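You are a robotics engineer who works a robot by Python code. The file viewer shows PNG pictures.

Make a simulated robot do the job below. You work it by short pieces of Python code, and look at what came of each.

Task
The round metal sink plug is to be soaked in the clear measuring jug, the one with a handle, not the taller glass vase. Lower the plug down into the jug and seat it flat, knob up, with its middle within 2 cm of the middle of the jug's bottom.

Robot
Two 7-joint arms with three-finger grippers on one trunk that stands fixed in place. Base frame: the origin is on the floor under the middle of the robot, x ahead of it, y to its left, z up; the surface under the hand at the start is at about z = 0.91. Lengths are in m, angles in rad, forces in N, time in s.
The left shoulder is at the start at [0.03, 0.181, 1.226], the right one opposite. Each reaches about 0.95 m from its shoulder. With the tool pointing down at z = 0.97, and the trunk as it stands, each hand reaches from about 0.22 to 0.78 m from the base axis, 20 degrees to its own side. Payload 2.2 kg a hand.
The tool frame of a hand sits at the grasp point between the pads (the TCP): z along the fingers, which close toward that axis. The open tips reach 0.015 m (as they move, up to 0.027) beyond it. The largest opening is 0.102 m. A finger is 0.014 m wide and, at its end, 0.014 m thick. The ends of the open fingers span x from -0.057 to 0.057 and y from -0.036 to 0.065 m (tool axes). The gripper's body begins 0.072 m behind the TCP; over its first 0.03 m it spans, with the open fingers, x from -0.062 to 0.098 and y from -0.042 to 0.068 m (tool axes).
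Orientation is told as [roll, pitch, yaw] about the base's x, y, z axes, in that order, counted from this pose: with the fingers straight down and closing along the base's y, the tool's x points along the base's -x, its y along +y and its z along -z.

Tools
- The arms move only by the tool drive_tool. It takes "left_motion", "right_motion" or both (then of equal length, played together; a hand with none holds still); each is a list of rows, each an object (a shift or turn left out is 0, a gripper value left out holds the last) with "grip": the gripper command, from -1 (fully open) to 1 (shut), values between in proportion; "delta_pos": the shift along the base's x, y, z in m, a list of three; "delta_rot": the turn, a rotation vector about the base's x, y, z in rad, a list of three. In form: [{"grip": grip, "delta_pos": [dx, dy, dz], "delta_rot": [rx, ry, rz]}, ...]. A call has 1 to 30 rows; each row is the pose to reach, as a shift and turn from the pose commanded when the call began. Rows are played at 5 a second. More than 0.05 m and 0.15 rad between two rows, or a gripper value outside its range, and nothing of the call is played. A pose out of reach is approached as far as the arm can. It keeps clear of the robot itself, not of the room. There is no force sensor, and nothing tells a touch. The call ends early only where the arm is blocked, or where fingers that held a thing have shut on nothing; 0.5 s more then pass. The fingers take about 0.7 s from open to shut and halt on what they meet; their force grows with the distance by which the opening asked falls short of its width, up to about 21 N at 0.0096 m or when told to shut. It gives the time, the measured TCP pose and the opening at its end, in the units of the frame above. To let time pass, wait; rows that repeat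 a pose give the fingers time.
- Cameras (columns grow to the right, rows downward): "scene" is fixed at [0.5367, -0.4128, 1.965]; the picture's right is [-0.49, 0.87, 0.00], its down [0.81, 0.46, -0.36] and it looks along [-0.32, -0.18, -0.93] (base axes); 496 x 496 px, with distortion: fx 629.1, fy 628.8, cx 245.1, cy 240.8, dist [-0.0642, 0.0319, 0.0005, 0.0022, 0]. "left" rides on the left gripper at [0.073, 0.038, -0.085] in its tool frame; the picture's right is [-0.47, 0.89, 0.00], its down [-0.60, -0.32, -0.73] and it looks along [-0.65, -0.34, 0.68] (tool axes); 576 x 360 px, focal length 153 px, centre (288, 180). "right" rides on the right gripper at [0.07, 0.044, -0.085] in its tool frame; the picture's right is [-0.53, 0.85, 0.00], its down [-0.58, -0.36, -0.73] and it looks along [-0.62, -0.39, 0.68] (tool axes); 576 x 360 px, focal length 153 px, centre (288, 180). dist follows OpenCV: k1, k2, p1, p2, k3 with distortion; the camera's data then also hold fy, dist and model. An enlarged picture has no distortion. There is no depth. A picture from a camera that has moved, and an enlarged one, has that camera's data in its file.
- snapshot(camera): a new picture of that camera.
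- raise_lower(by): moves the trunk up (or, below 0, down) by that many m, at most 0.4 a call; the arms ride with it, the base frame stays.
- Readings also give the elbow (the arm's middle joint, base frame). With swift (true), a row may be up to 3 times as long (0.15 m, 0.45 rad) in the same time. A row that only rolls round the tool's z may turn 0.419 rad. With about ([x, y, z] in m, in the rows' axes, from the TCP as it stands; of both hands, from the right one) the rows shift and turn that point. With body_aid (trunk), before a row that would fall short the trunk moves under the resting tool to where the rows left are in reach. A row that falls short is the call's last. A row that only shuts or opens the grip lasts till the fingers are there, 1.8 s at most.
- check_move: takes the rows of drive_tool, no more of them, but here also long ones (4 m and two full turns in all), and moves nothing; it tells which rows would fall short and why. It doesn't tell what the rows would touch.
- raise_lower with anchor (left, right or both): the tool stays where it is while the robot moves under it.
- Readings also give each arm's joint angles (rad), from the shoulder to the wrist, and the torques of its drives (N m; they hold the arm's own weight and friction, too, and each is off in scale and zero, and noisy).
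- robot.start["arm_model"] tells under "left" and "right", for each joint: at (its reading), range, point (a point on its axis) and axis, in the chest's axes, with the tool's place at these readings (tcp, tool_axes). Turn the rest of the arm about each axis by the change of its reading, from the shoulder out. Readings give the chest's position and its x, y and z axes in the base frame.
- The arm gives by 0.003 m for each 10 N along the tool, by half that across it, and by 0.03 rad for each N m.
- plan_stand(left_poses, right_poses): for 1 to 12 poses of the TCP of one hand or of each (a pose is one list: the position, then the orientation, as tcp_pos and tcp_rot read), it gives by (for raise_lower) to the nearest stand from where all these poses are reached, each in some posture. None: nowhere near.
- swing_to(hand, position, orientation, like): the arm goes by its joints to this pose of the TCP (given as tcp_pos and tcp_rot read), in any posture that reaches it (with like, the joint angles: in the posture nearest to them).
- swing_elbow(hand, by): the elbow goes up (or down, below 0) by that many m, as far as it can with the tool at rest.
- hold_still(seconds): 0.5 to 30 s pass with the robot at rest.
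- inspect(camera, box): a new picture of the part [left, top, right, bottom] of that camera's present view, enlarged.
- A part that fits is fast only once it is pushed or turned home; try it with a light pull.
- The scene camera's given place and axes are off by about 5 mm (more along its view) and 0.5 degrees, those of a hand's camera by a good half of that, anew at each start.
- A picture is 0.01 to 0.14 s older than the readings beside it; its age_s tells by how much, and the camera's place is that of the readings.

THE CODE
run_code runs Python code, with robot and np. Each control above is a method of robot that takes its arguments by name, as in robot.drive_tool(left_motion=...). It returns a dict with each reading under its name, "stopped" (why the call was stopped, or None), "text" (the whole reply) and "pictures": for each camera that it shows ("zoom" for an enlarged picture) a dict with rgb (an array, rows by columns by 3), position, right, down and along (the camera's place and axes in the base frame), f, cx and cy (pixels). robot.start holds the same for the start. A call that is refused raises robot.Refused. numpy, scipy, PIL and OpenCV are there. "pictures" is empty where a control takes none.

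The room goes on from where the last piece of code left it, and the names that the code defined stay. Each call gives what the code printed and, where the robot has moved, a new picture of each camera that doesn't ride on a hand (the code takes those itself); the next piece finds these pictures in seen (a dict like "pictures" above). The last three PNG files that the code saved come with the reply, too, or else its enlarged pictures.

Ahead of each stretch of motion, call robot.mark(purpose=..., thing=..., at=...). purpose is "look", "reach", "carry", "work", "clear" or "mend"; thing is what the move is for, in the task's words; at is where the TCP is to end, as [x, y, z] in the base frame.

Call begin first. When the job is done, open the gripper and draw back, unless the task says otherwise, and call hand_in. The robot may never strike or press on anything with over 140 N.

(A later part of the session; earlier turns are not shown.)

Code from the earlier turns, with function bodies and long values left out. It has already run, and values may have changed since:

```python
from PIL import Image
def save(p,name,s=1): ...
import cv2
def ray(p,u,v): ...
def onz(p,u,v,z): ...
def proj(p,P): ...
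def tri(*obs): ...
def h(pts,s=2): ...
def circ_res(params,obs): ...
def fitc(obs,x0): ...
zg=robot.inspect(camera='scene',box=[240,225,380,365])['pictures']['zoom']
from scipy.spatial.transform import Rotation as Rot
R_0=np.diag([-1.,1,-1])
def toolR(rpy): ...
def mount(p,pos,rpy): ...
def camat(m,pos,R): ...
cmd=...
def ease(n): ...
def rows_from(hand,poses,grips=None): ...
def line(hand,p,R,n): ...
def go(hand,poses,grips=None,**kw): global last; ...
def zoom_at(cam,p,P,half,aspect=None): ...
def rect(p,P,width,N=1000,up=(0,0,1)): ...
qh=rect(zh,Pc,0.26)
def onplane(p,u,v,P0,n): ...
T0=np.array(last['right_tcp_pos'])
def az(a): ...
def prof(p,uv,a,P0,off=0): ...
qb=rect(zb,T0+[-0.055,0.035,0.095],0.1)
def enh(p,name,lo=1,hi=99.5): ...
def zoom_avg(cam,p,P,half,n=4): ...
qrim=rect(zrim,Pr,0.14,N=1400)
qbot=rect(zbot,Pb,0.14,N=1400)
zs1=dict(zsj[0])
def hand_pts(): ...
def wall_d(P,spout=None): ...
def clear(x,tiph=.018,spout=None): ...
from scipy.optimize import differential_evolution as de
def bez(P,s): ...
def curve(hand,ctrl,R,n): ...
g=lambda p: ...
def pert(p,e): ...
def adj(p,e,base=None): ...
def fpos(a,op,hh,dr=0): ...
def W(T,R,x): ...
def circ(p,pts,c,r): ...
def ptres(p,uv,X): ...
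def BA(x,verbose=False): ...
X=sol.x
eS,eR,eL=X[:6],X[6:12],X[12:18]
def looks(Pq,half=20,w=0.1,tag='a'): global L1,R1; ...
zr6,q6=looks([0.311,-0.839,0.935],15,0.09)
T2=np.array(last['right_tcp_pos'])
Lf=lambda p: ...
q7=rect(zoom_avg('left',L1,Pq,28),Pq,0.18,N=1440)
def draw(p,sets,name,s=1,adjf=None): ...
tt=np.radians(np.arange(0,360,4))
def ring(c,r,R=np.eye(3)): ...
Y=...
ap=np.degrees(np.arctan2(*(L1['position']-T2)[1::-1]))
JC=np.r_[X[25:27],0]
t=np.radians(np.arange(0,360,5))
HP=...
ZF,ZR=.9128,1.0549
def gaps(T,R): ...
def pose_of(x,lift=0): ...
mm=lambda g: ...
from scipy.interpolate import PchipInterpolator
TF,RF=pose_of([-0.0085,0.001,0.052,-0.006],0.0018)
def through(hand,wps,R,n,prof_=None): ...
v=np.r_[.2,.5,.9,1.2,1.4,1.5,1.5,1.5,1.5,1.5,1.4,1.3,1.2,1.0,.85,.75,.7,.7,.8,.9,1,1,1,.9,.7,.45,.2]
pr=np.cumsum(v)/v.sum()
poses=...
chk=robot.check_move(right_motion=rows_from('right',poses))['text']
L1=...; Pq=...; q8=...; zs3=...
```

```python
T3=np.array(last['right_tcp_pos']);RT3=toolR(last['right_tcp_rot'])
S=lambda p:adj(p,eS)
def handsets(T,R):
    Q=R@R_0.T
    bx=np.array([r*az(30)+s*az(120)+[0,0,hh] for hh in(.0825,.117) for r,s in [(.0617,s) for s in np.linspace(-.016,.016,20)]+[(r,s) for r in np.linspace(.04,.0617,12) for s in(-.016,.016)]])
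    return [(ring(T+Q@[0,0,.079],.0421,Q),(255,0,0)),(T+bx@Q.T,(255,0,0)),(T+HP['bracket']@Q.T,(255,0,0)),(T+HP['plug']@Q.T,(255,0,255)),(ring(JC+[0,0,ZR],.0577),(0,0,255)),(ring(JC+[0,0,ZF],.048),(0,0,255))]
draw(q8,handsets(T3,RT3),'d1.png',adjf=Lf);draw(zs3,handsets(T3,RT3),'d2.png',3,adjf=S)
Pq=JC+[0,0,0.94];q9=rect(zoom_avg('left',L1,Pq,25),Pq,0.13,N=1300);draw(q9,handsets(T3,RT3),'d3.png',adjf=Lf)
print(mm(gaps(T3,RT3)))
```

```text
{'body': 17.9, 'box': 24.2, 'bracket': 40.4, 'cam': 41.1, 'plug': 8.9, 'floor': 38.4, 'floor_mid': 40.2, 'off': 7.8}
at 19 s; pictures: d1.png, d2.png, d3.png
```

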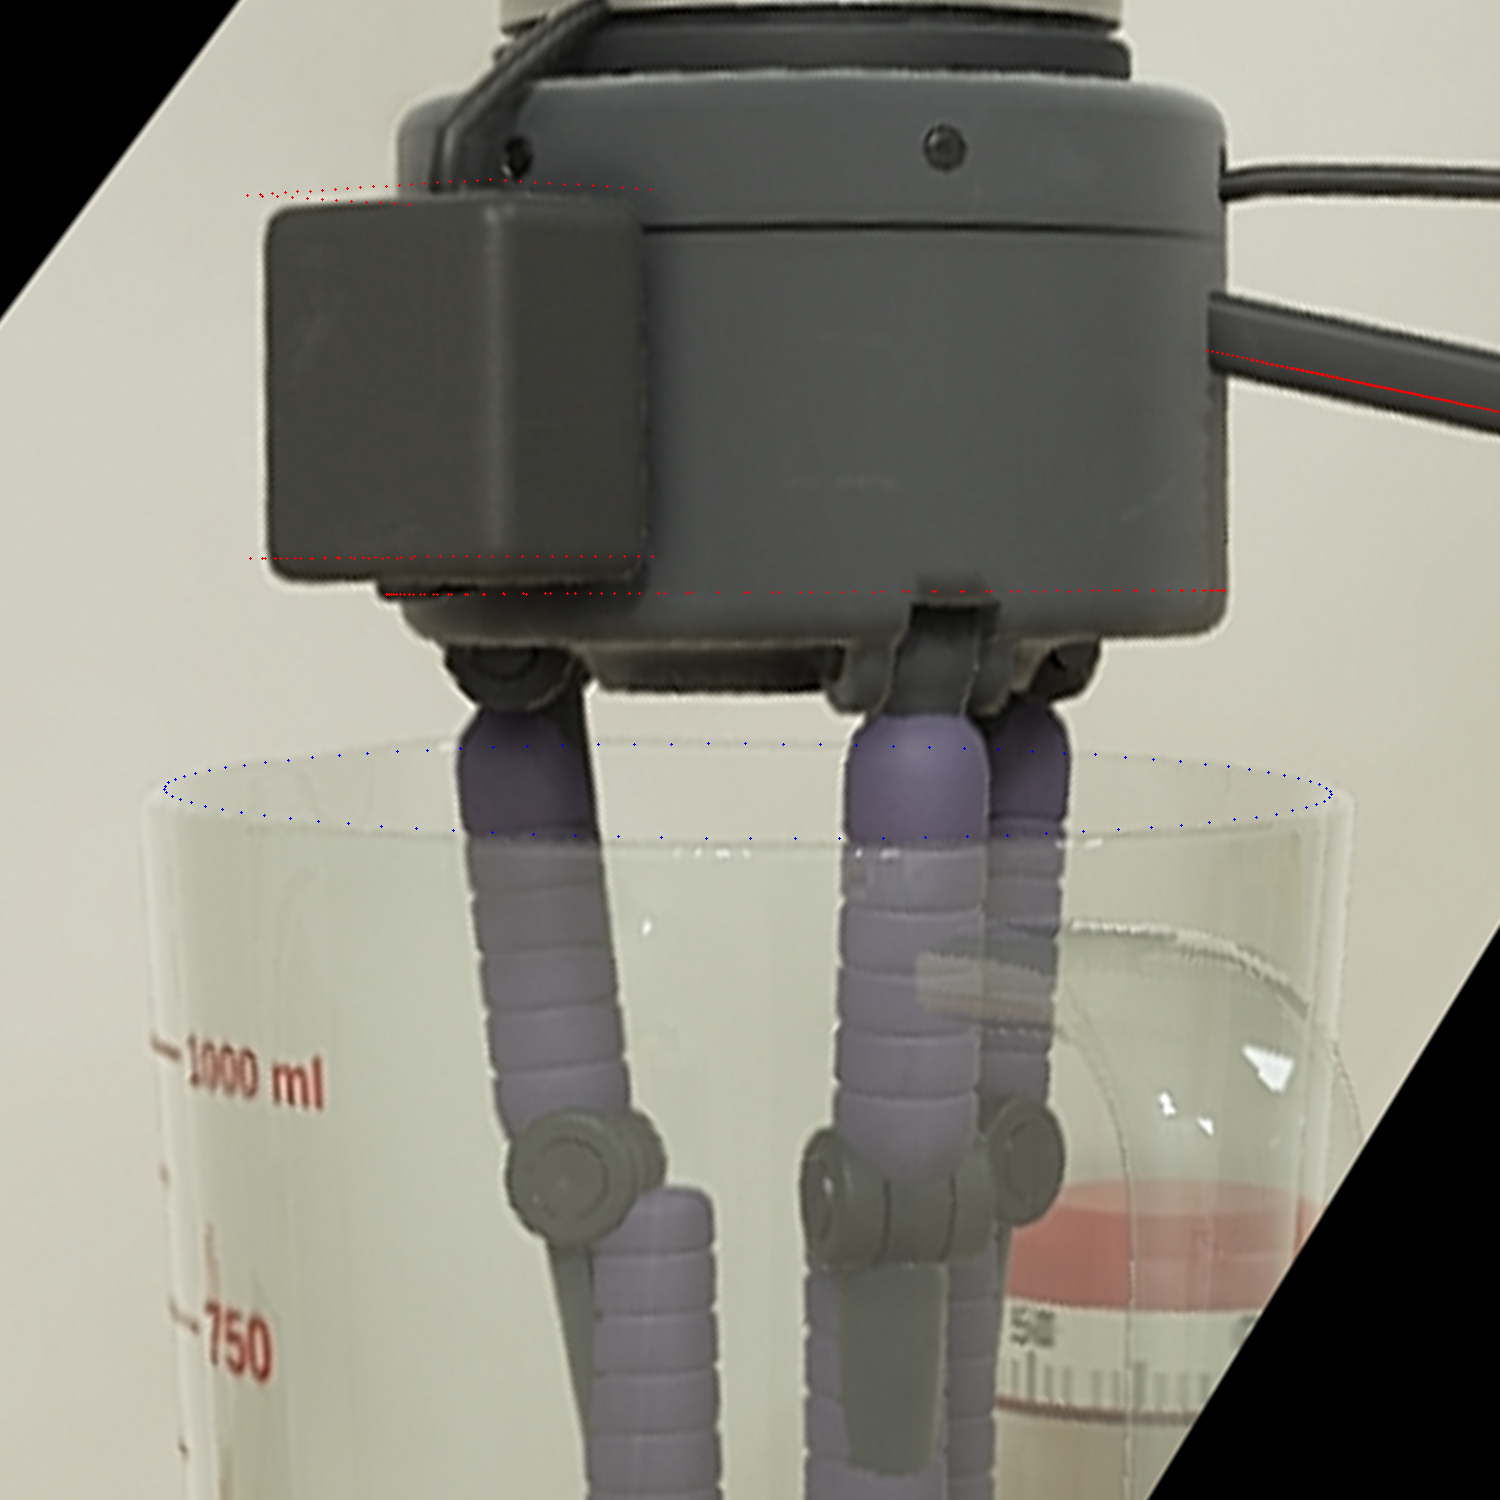

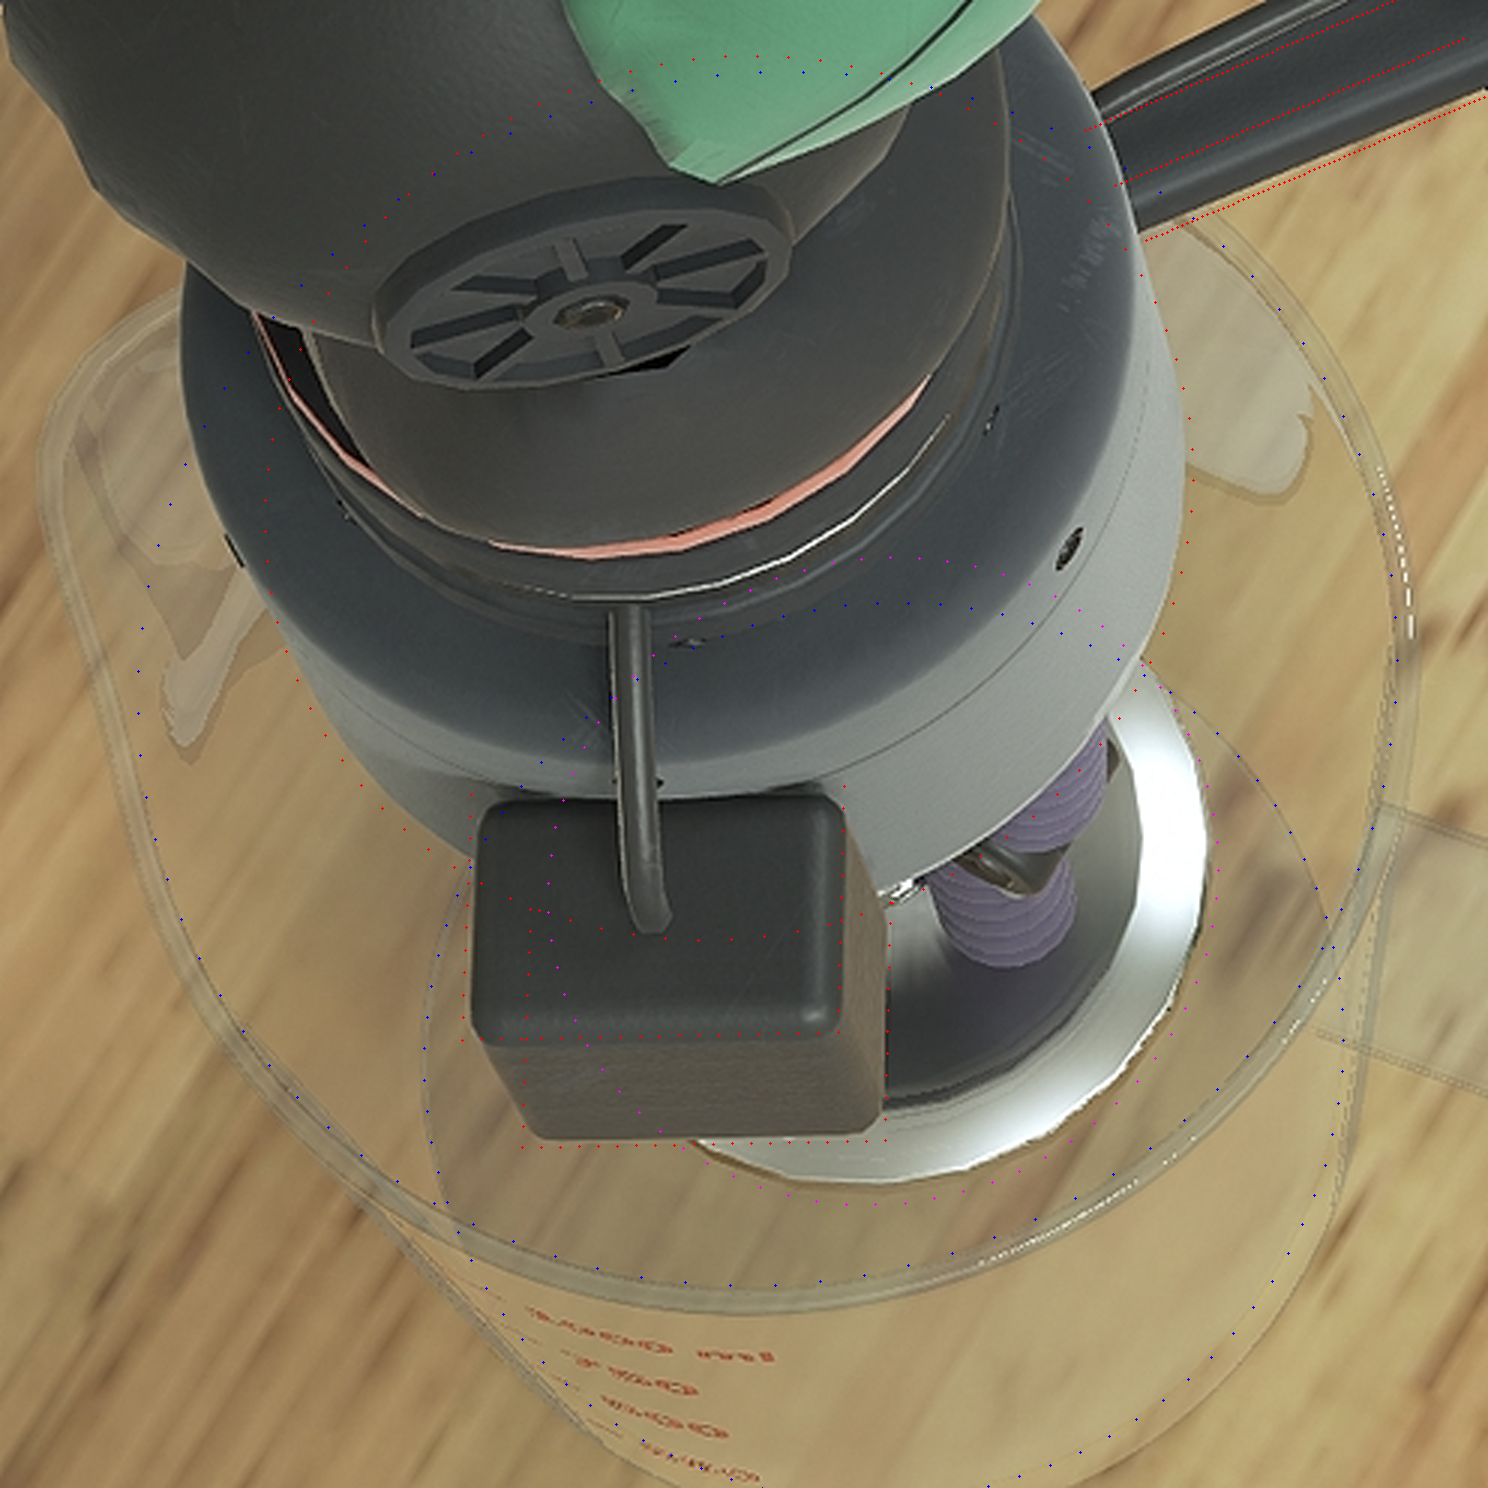

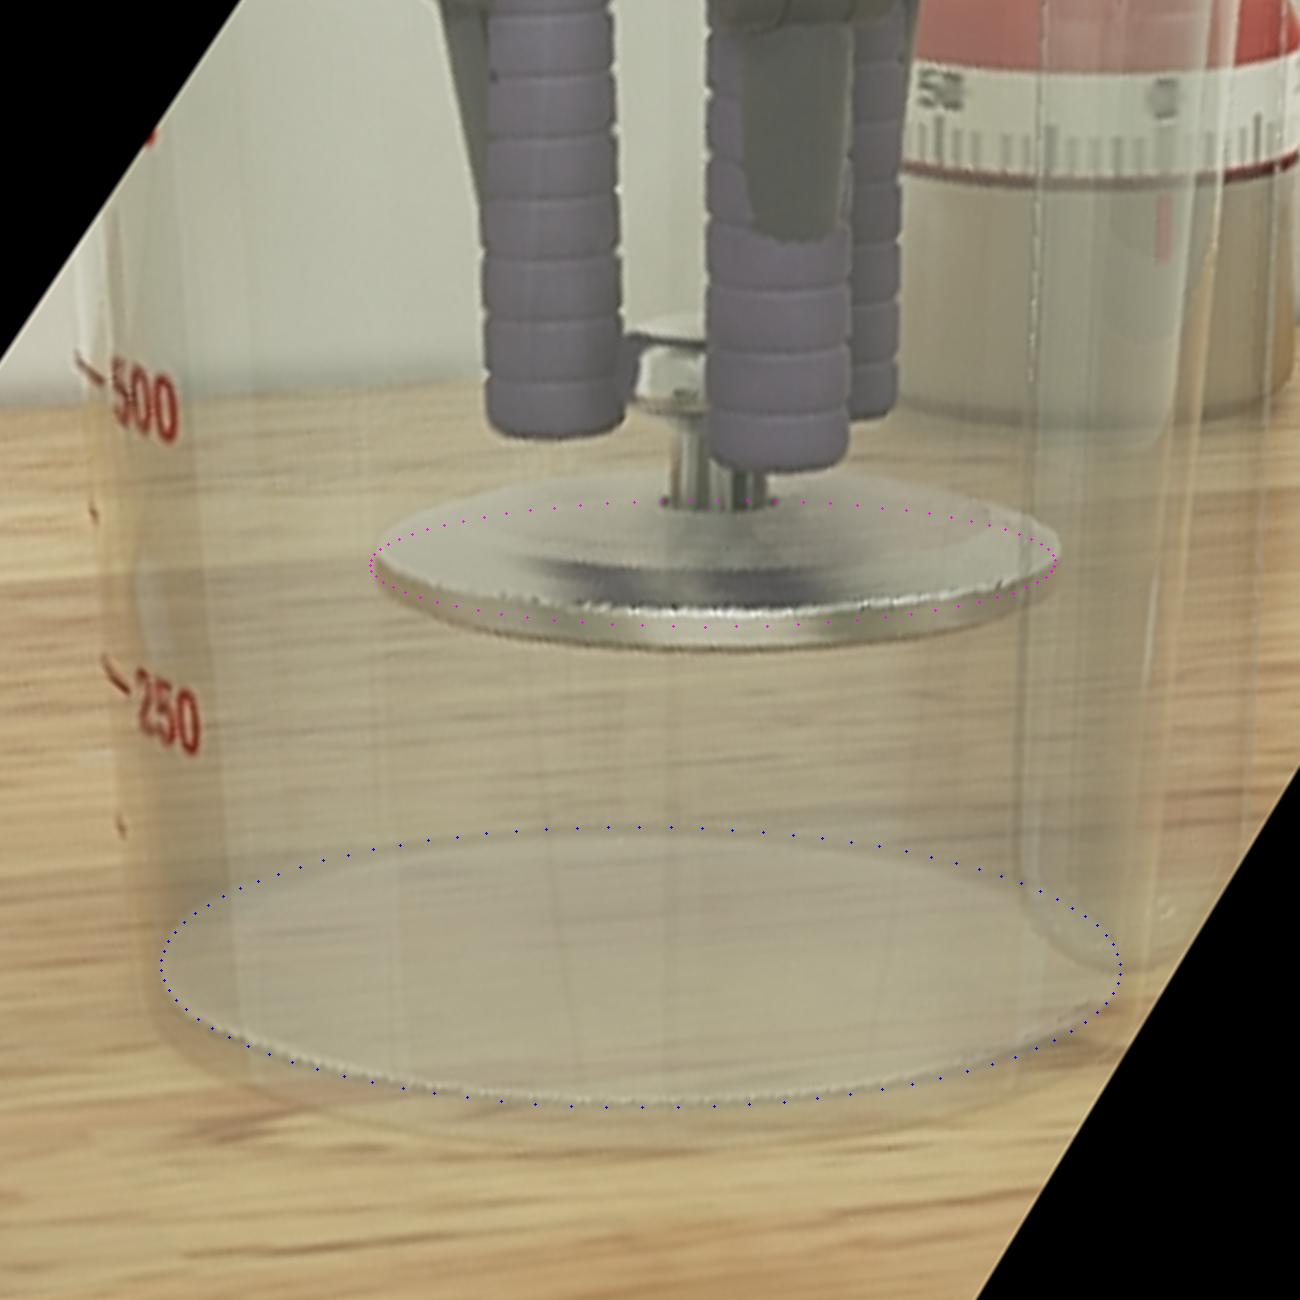

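```python
robot.mark(purpose='carry',thing='sink plug',at=(T3+[0,0.0023,-0.0362]).tolist())
go('right',line('right',cmd['right'][0]+[0,0.0023,-0.0362],RF,10))
def look_in():
    global L1,q8,q9,zs3
    T=np.array(last['right_tcp_pos'])+[-0.0007,-0.0006,-0.0018];R=toolR(last['right_tcp_rot']);print(mm(gaps(T,R)))
    L1=robot.snapshot(camera='left')['pictures']['left']
    Pq=JC+[-0.008,0,1.055];q8=rect(zoom_avg('left',L1,Pq,28,2),Pq,0.16,N=1280);save(q8,'d1.png')
    zs3=robot.inspect(camera='scene',box=[143,254,233,344])['pictures']['zoom'];save(zs3,'d2.png',2)
    Pq=JC+[0,0,0.93];q9=rect(zoom_avg('left',L1,Pq,22,2),Pq,0.12,N=1200);draw(q9,handsets(T,R)[3:],'d3.png',adjf=Lf)
    print('jug print shift',cv2.phaseCorrelate(g_(zs1)[440:496,160:270],g_(zs3)[440:496,160:270]))
g_=lambda p:cv2.cvtColor(np.asarray(p['rgb']).astype('uint8'),cv2.COLOR_RGB2GRAY).astype('float32')
look_in()
```

```text
None time_s: 21.0
left_tcp_pos: [0.5798, -0.118, 1.1045]
left_tcp_rot: [-1.058, -0.05, -0.365]
left_opening: 0.1002
left_joint angles: [-0.162, 0.97, 0.12, 1.215, 0.761, 1.204, -0.592]
left_joint torques: [-10.63, -24.27, -19.32, -1.36, 0.46, 0.8, 0.59]
left_elbow: [0.3614, 0.1828, 1.3915]
right_tcp_pos: [0.3384, -0.6139, 0.9575]
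right_tcp_rot: [0.051, -0.006, 0.0]
right_opening: 0.0172
right_joint angles: [0.951, 0.412, 0.281, 1.51, -0.258, 0.702, -0.775]
right_joint torques: [-4.25, -15.58, -9.07, -7.22, -0.13, -0.2, 0.0]
right_elbow: [0.1614, -0.4494, 1.4359]
right joints allow a turn about the tool's z of: [3.665, -2.094]
trunk travel left (down, up): [-0.31, 0.23]
chest position: [0.0045, -0.0025, 1.2243]
chest axes: [[1.0, 0.0, -0.0032], [0.0, 1.0, 0.002], [0.0032, -0.002, 1.0]]
{'body': 1.7, 'box': 4.8, 'bracket': 2.0, 'cam': 22.9, 'plug': 3.3, 'floor': -0.8, 'floor_mid': 1.0, 'off': 10.7}
jug print shift ((0.07209658815106934, 0.026028466118553695), 0.9762741407420901)
at 21 s; pictures: scene, d1.png, d2.png, d3.png
```

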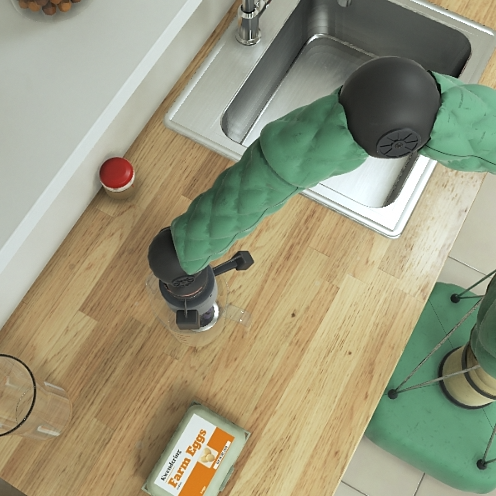

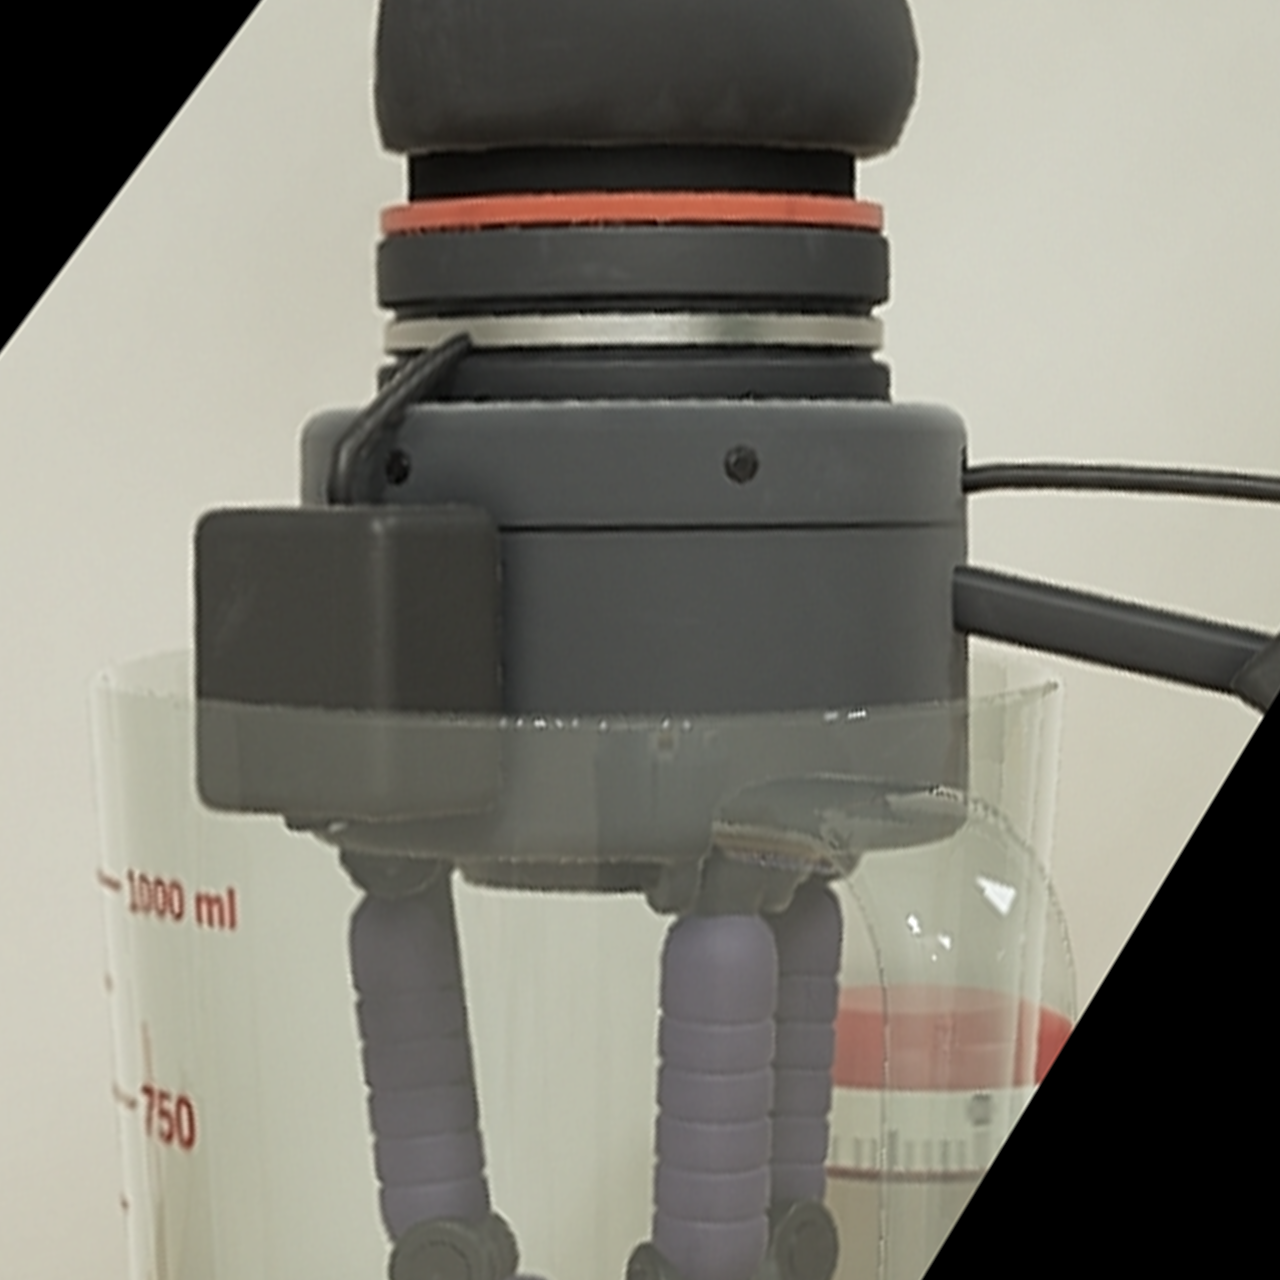

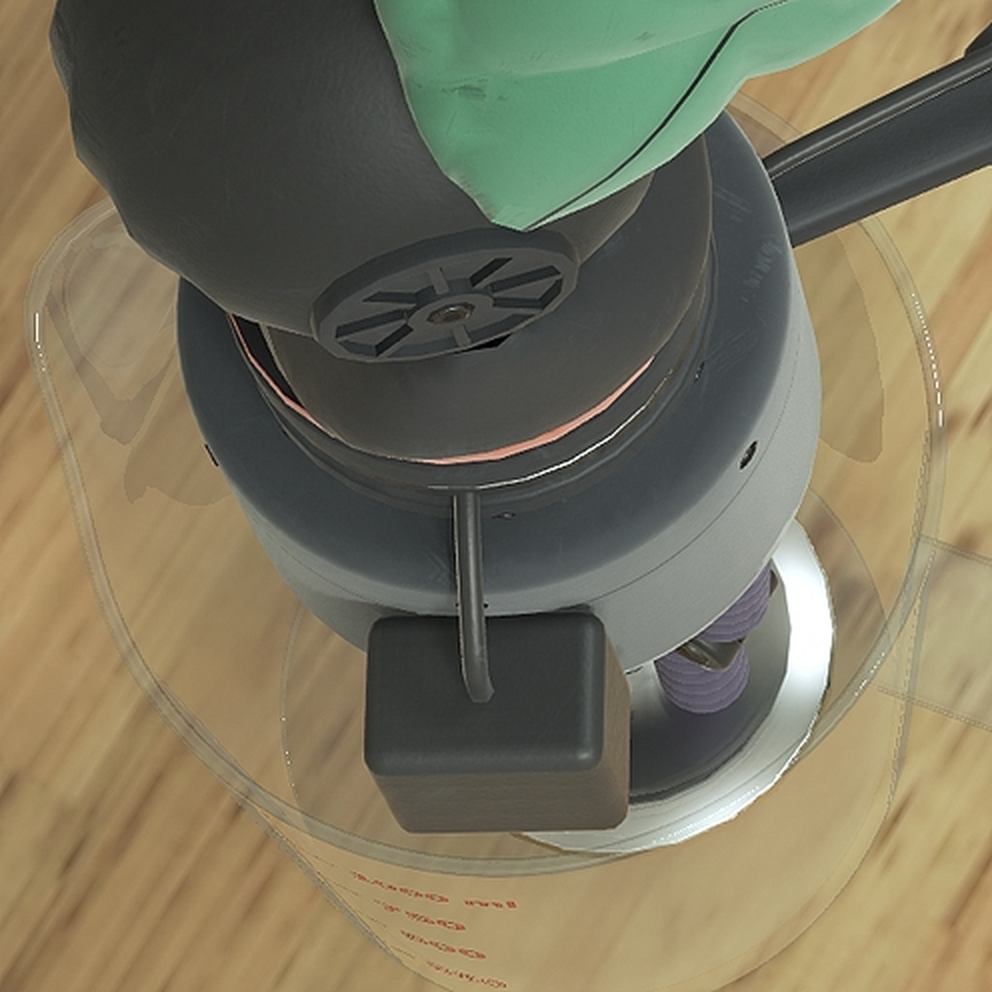

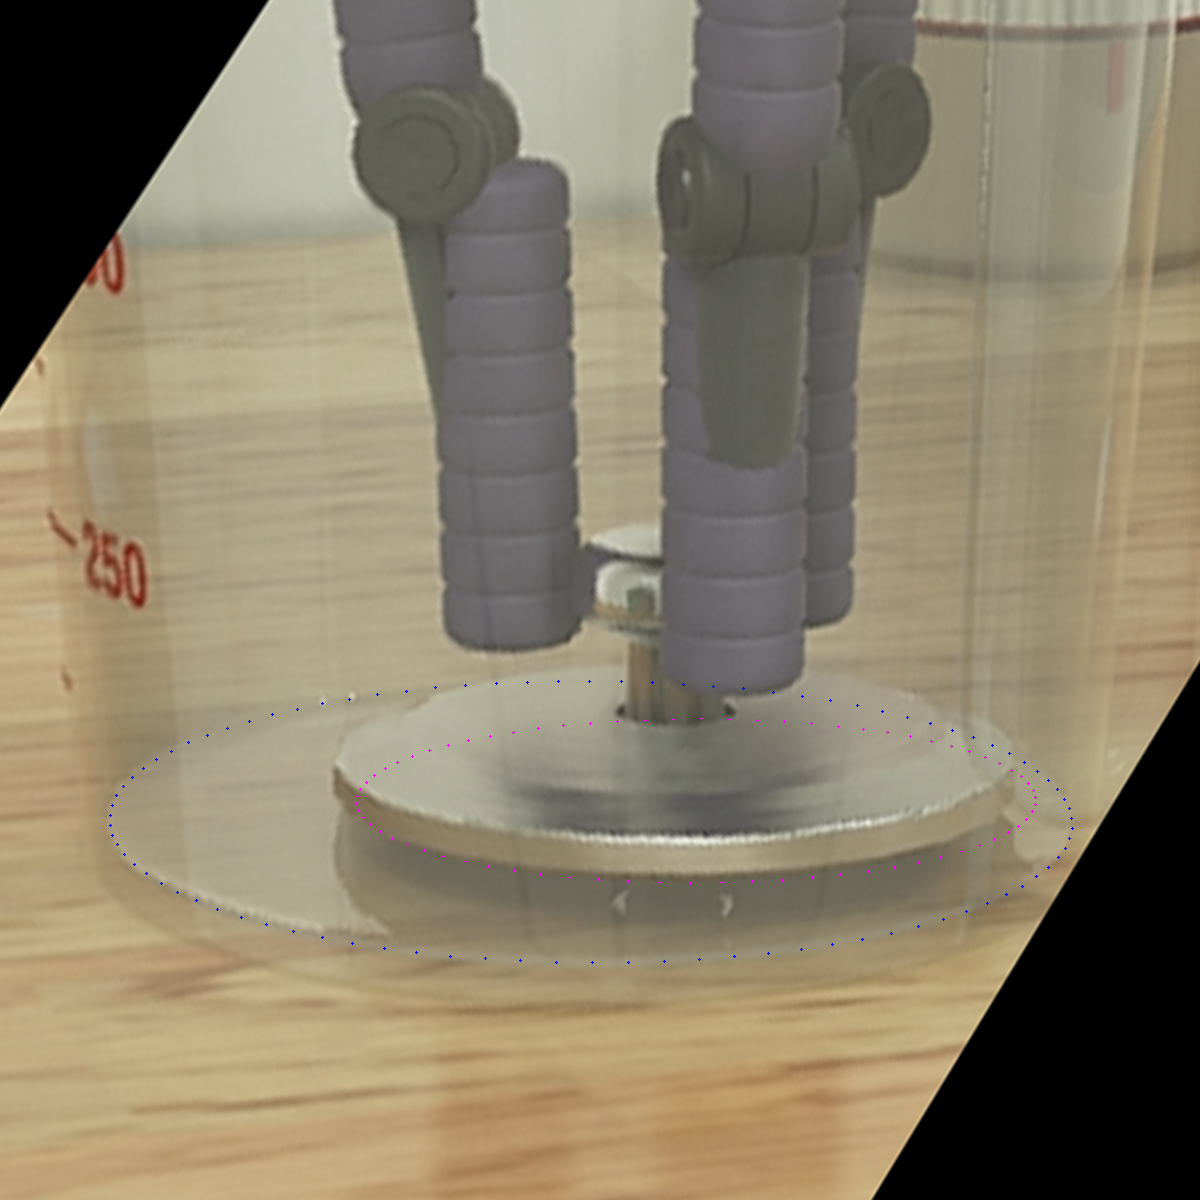

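```python
P=cmd['right'][0]+[0,0.0002,-0.0018]
robot.mark(purpose='carry',thing='sink plug',at=[0.340,-0.614,0.956])
go('right',[(cmd['right'][0]+[0,0.0001,-0.0011],RF),(P,RF)])
robot.mark(purpose='clear',thing='sink plug',at=[0.340,-0.614,0.956])
go('right',[(P,RF)],[0.34])
look_in()
```

```text
None time_s: 21.5
left_tcp_pos: [0.5796, -0.1178, 1.1046]
left_tcp_rot: [-1.058, -0.05, -0.365]
left_opening: 0.1002
left_joint angles: [-0.162, 0.97, 0.119, 1.215, 0.761, 1.204, -0.592]
left_joint torques: [-10.58, -22.28, -19.34, -0.74, 0.51, 0.68, 0.53]
left_elbow: [0.3655, 0.183, 1.3935]
right_tcp_pos: [0.3385, -0.6139, 0.9573]
right_tcp_rot: [0.048, -0.004, -0.001]
right_opening: 0.0172
right_joint angles: [0.951, 0.414, 0.281, 1.51, -0.262, 0.702, -0.771]
right_joint torques: [-4.25, -14.81, -9.01, -7.27, -0.09, -0.4, -0.1]
right_elbow: [0.1588, -0.4522, 1.4341]
right joints allow a turn about the tool's z of: [3.665, -2.094]
trunk travel left (down, up): [-0.31, 0.23]
chest position: [0.0041, -0.0018, 1.2235]
chest axes: [[1.0, 0.0, -0.003], [0.0, 1.0, 0.0017], [0.003, -0.0017, 1.0]]
None time_s: 22.5
left_tcp_pos: [0.5798, -0.1179, 1.1046]
left_tcp_rot: [-1.058, -0.05, -0.365]
left_opening: 0.1002
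left_joint angles: [-0.162, 0.97, 0.12, 1.215, 0.761, 1.204, -0.592]
left_joint torques: [-9.98, -23.53, -19.95, -1.21, 0.64, 0.7, 0.54]
left_elbow: [0.3645, 0.1845, 1.3943]
right_tcp_pos: [0.3397, -0.6152, 0.9545]
right_tcp_rot: [0.048, -0.003, -0.001]
right_opening: 0.0323
right_joint angles: [0.951, 0.417, 0.283, 1.508, -0.264, 0.698, -0.768]
right_joint torques: [-3.47, -15.35, -9.71, -7.4, 0.1, 0.22, -0.1]
right_elbow: [0.1617, -0.4527, 1.4361]
right joints allow a turn about the tool's z of: [3.665, -2.094]
trunk travel left (down, up): [-0.31, 0.23]
chest position: [0.0043, -0.0021, 1.2234]
chest axes: [[1.0, 0.0, -0.0032], [0.0, 1.0, 0.0019], [0.0032, -0.0019, 1.0]]
{'body': 2.4, 'box': 3.9, 'bracket': -1.3, 'cam': 21.2, 'plug': 4.5, 'floor': -3.7, 'floor_mid': -2.1, 'off': 9.5}
jug print shift ((0.013995011299066107, 0.1537673534447599), 0.9787851799858941)
at 23 s; pictures: scene, d1.png, d2.png, d3.png
```

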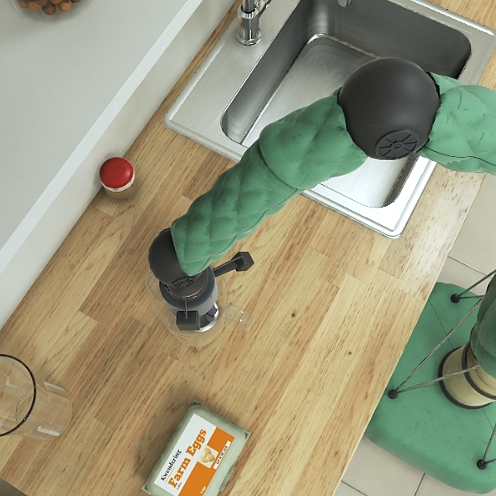

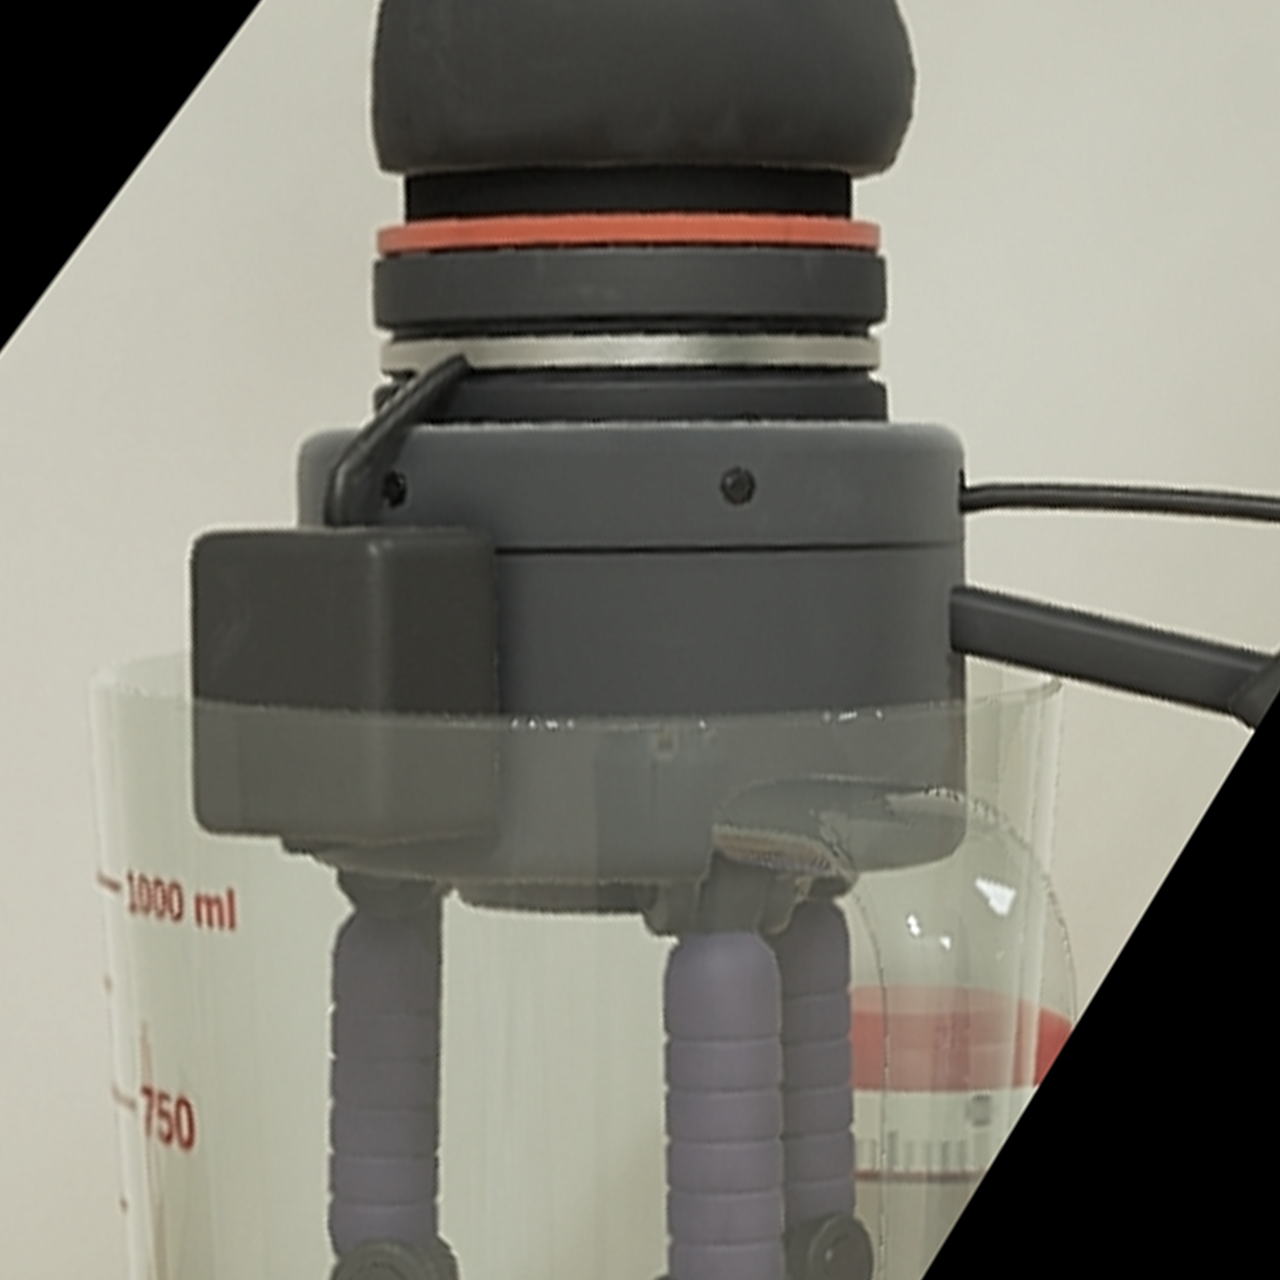

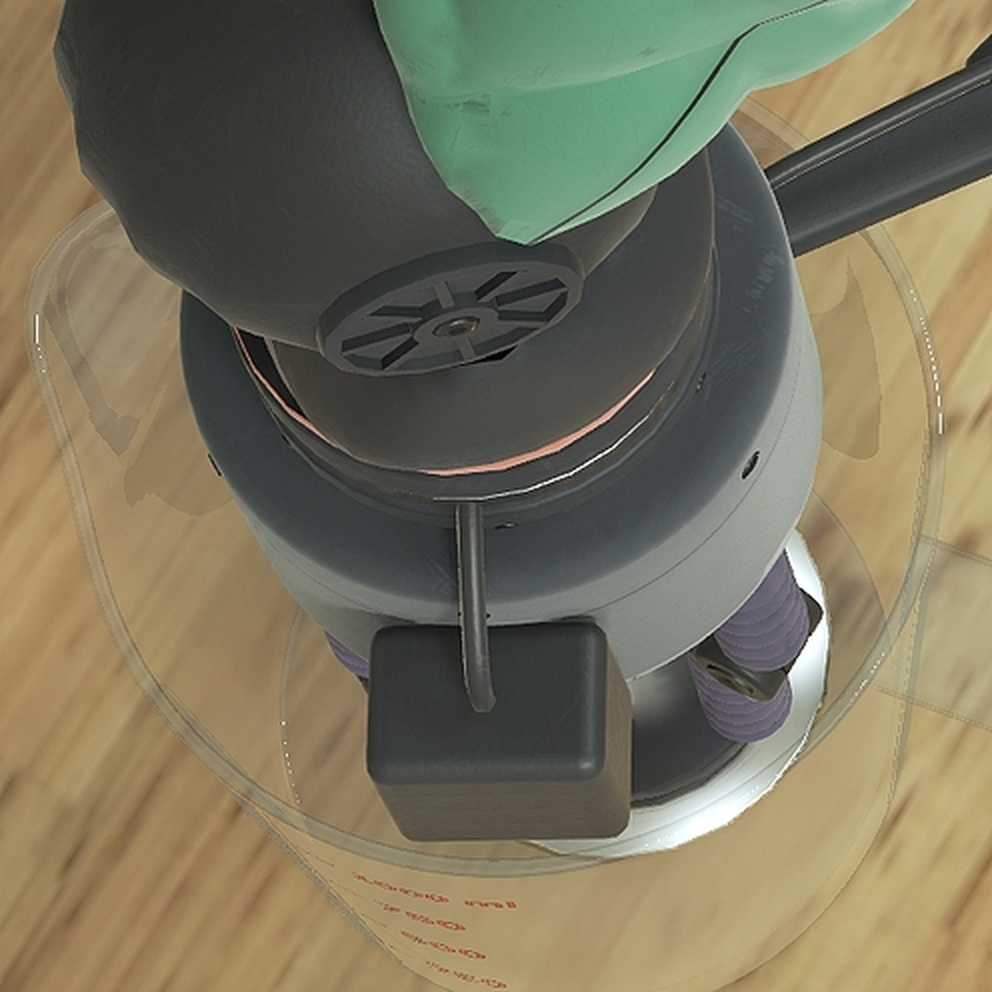

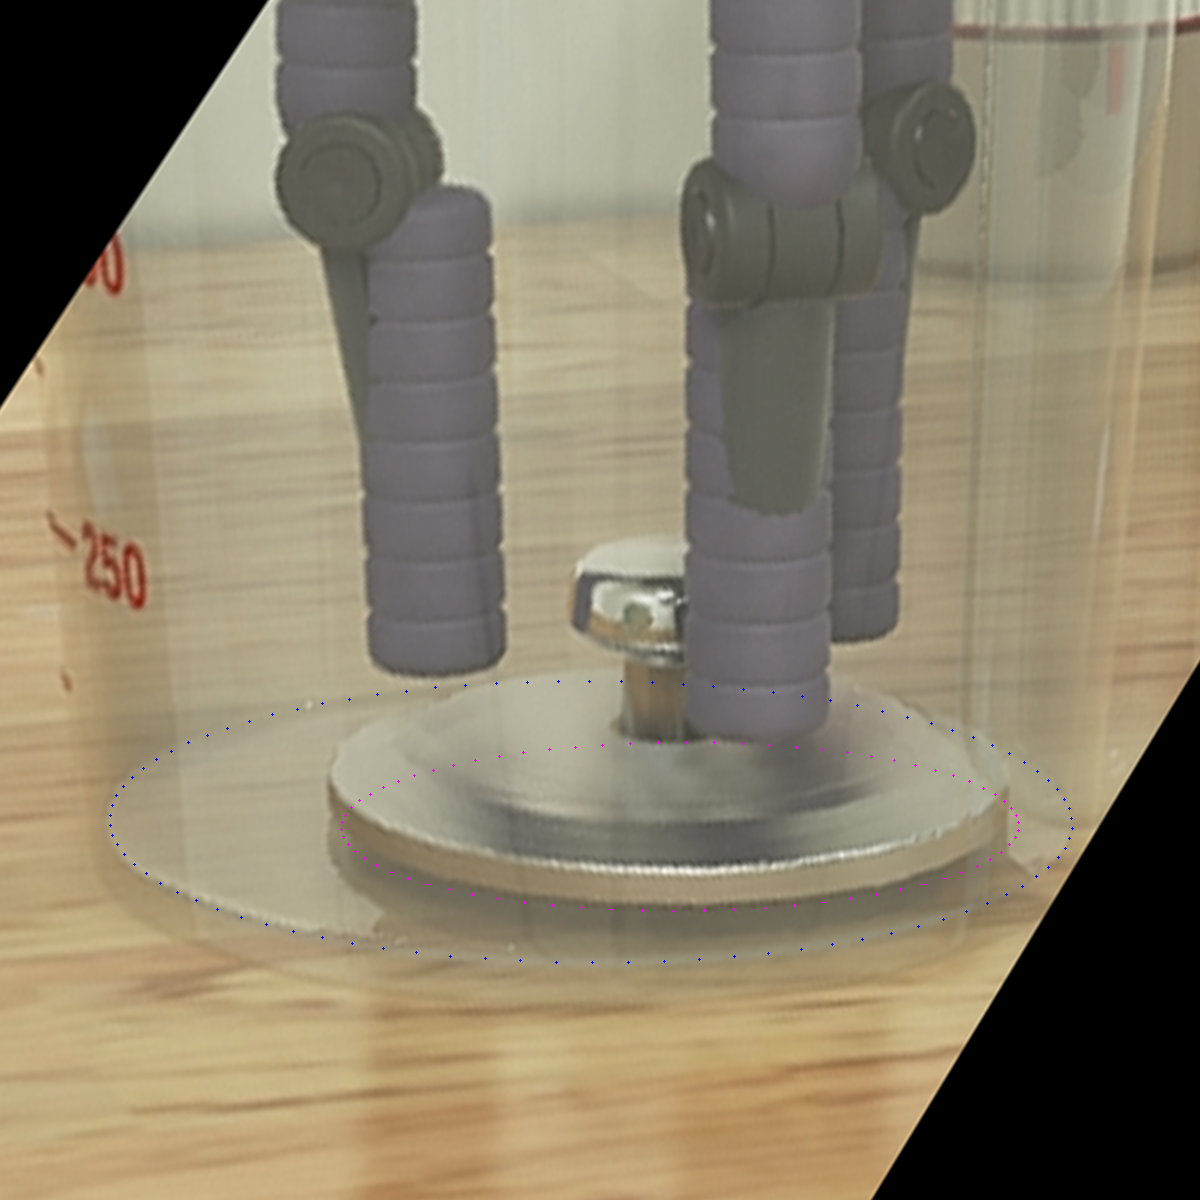

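```python
p0=cmd['right'][0].copy()
v=np.r_[.15,.3,.45,.6,.8,1.1,1.4,1.7,1.9,2,2,2,2,2,1.8,1.5,1.1,.7,.3];pr=np.cumsum(v)/v.sum()
END=[0.32,-0.50,1.14]
poses=through('right',[p0+[-0.0003,-0.0018,0.035],p0+[0,-0.002,0.09],p0+[0,-0.001,0.145],[0.335,-0.585,1.135],END],RF,19,pr)
grips=[];gv=0.34
for p,R in poses:
    if p[2]>1.115: gv=max(-1,gv-0.3)
    grips.append(gv);print(p.round(3),round(gv,2))
chk=robot.check_move(right_motion=rows_from('right',poses,grips))['text'];print(chk)
if 'every row' in chk:
    robot.mark(purpose='clear',thing='sink plug',at=END)
    go('right',poses,grips)
    L1=robot.snapshot(camera='left')['pictures']['left']
    Pq=JC+[0,0,0.98];q10=rect(zoom_avg('left',L1,Pq,40,2),Pq,0.2,N=1000);save(q10,'d1.png')
    zs4=robot.inspect(camera='scene',box=[143,254,233,344])['pictures']['zoom'];save(zs4,'d2.png',2)
    print('jug print shift',cv2.phaseCorrelate(g_(zs1)[440:496,160:270],g_(zs4)[440:496,160:270]))
```

```text
[ 0.34  -0.615  0.954] 0.34
[ 0.34  -0.615  0.957] 0.34
[ 0.34  -0.615  0.963] 0.34
[ 0.34  -0.616  0.97 ] 0.34
[ 0.34  -0.616  0.979] 0.34
[ 0.34  -0.616  0.992] 0.34
[ 0.34  -0.616  1.009] 0.34
[ 0.34  -0.616  1.029] 0.34
[ 0.34  -0.616  1.051] 0.34
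[ 0.34  -0.616  1.076] 0.34
[ 0.34  -0.615  1.098] 0.34
[ 0.338 -0.604  1.121] 0.04
[ 0.335 -0.586  1.135] -0.26
[ 0.332 -0.567  1.137] -0.56
[ 0.328 -0.547  1.139] -0.86
[ 0.325 -0.528  1.14 ] -1
[ 0.323 -0.514  1.14 ] -1
[ 0.321 -0.504  1.14 ] -1
[ 0.32 -0.5   1.14] -1
every row is in reach
None time_s: 26.8
left_tcp_pos: [0.5797, -0.118, 1.1045]
left_tcp_rot: [-1.058, -0.05, -0.365]
left_opening: 0.1002
left_joint angles: [-0.164, 0.972, 0.119, 1.213, 0.761, 1.204, -0.59]
left_joint torques: [-10.11, -23.5, -19.04, -0.91, 0.51, 0.72, 0.46]
left_elbow: [0.3642, 0.1846, 1.3955]
right_tcp_pos: [0.3199, -0.4973, 1.1414]
right_tcp_rot: [0.047, -0.007, -0.002]
right_opening: 0.0996
right_joint angles: [0.731, -0.079, 0.246, 1.848, -0.274, 0.932, -0.588]
right_joint torques: [-2.73, -9.89, -8.12, -8.65, 0.11, 0.04, -0.05]
right_elbow: [0.0707, -0.3399, 1.5575]
right joints allow a turn about the tool's z of: [3.491, -2.269]
trunk travel left (down, up): [-0.31, 0.23]
chest position: [0.0039, -0.0014, 1.2235]
chest axes: [[1.0, 0.0, -0.0029], [0.0, 1.0, 0.0014], [0.0029, -0.0014, 1.0]]
jug print shift ((0.014811453124387697, 0.1492629872091058), 0.9963598387771183)
at 27 s; pictures: scene, d1.png, d2.png
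```

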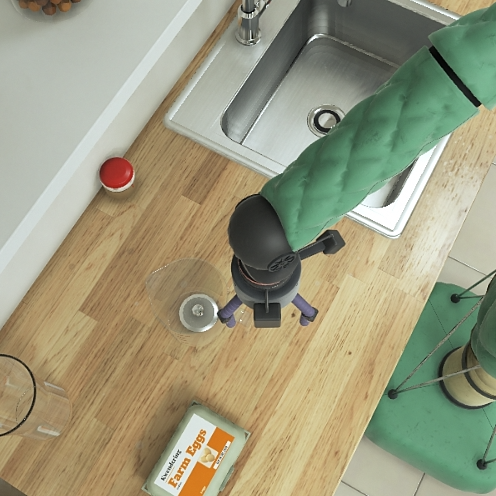

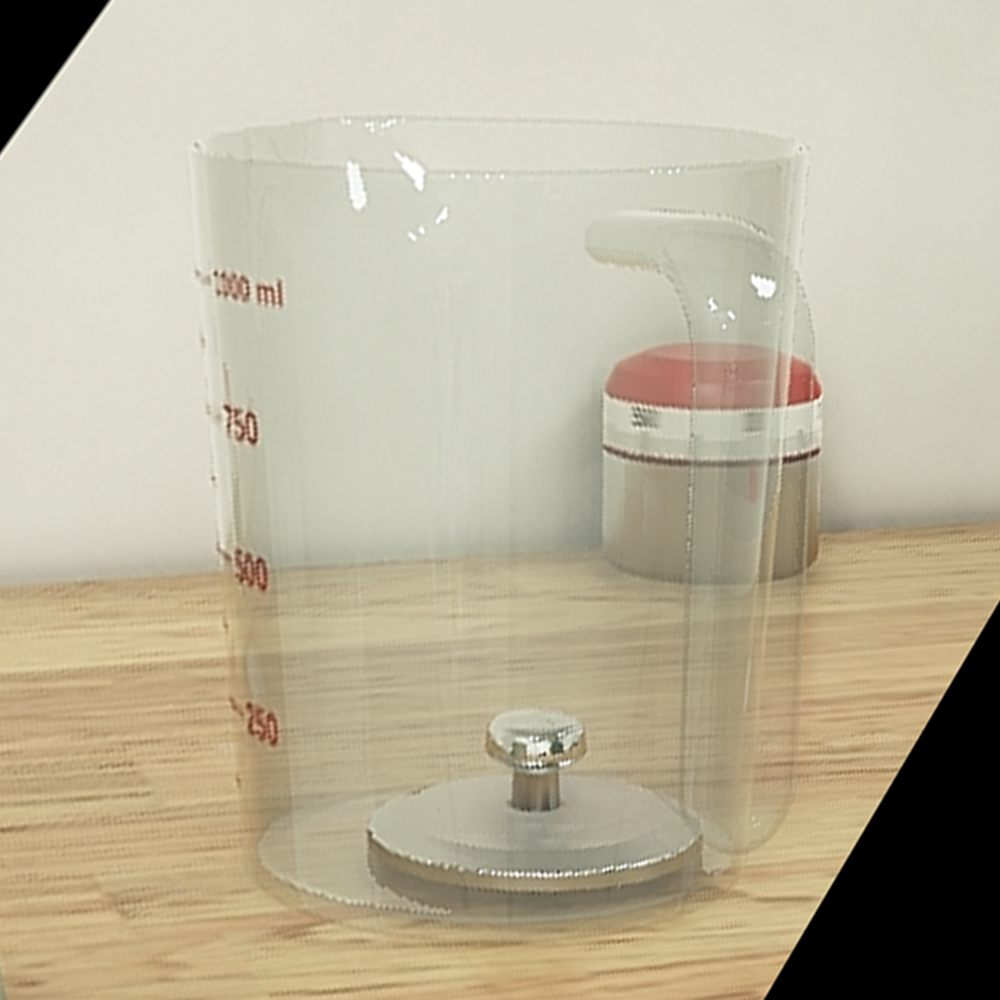

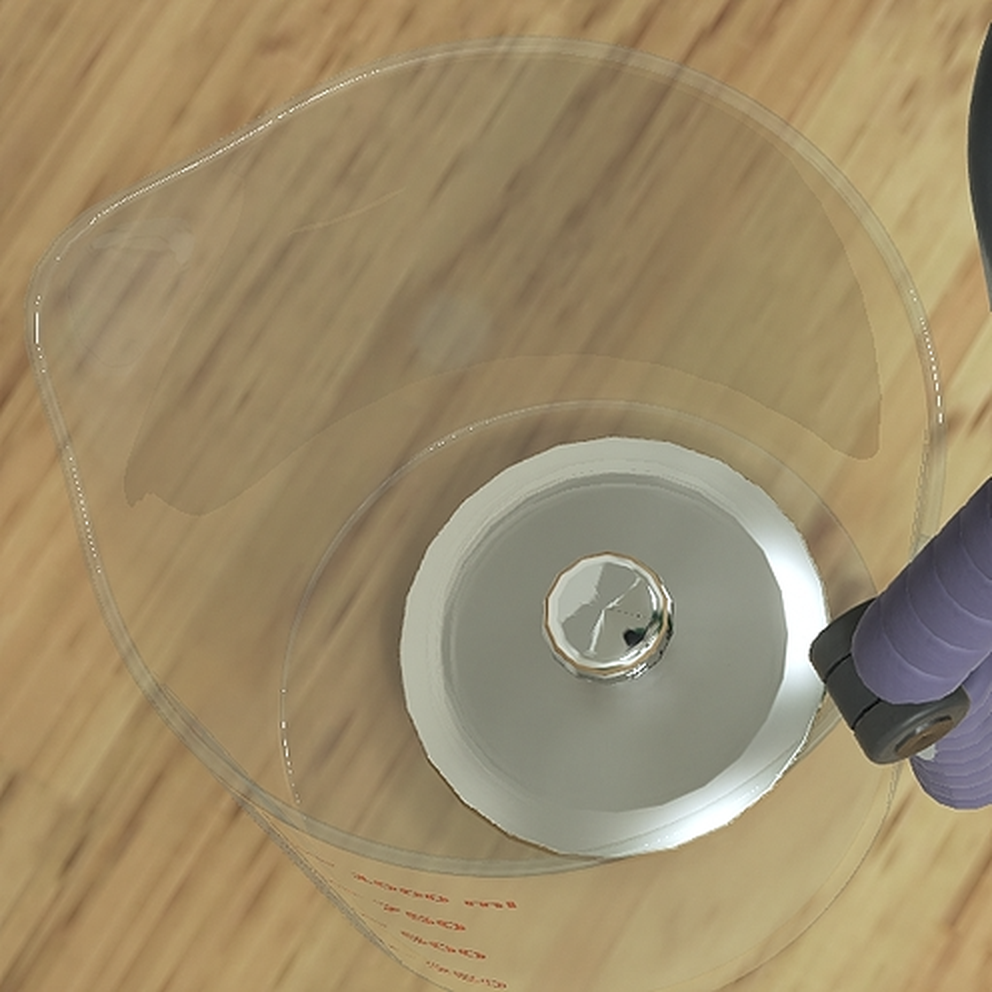

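```python
K,res=tri((S(zs4),*h([606,608])),(Lf(q10),536,724));D,res2=tri((S(zs4),*h([615,646])),(Lf(q10),536,829))
print(K.round(4),D.round(4),np.round(res,4),np.round(res2,4),'offset mm',np.hypot(*(D-JC)[:2])*1000,np.hypot(*(K-JC)[:2])*1000)
```

```text
[ 0.34   -0.6136  0.9376] [ 0.3401 -0.6136  0.9156] [0.0001 0.0001] [0.0001 0.0001] offset mm 8.551196622574775 8.673672936844316
at 27 s; pictures: none, as the robot has not moved
```

Request:
hand_in()

```text
Handed in.
```

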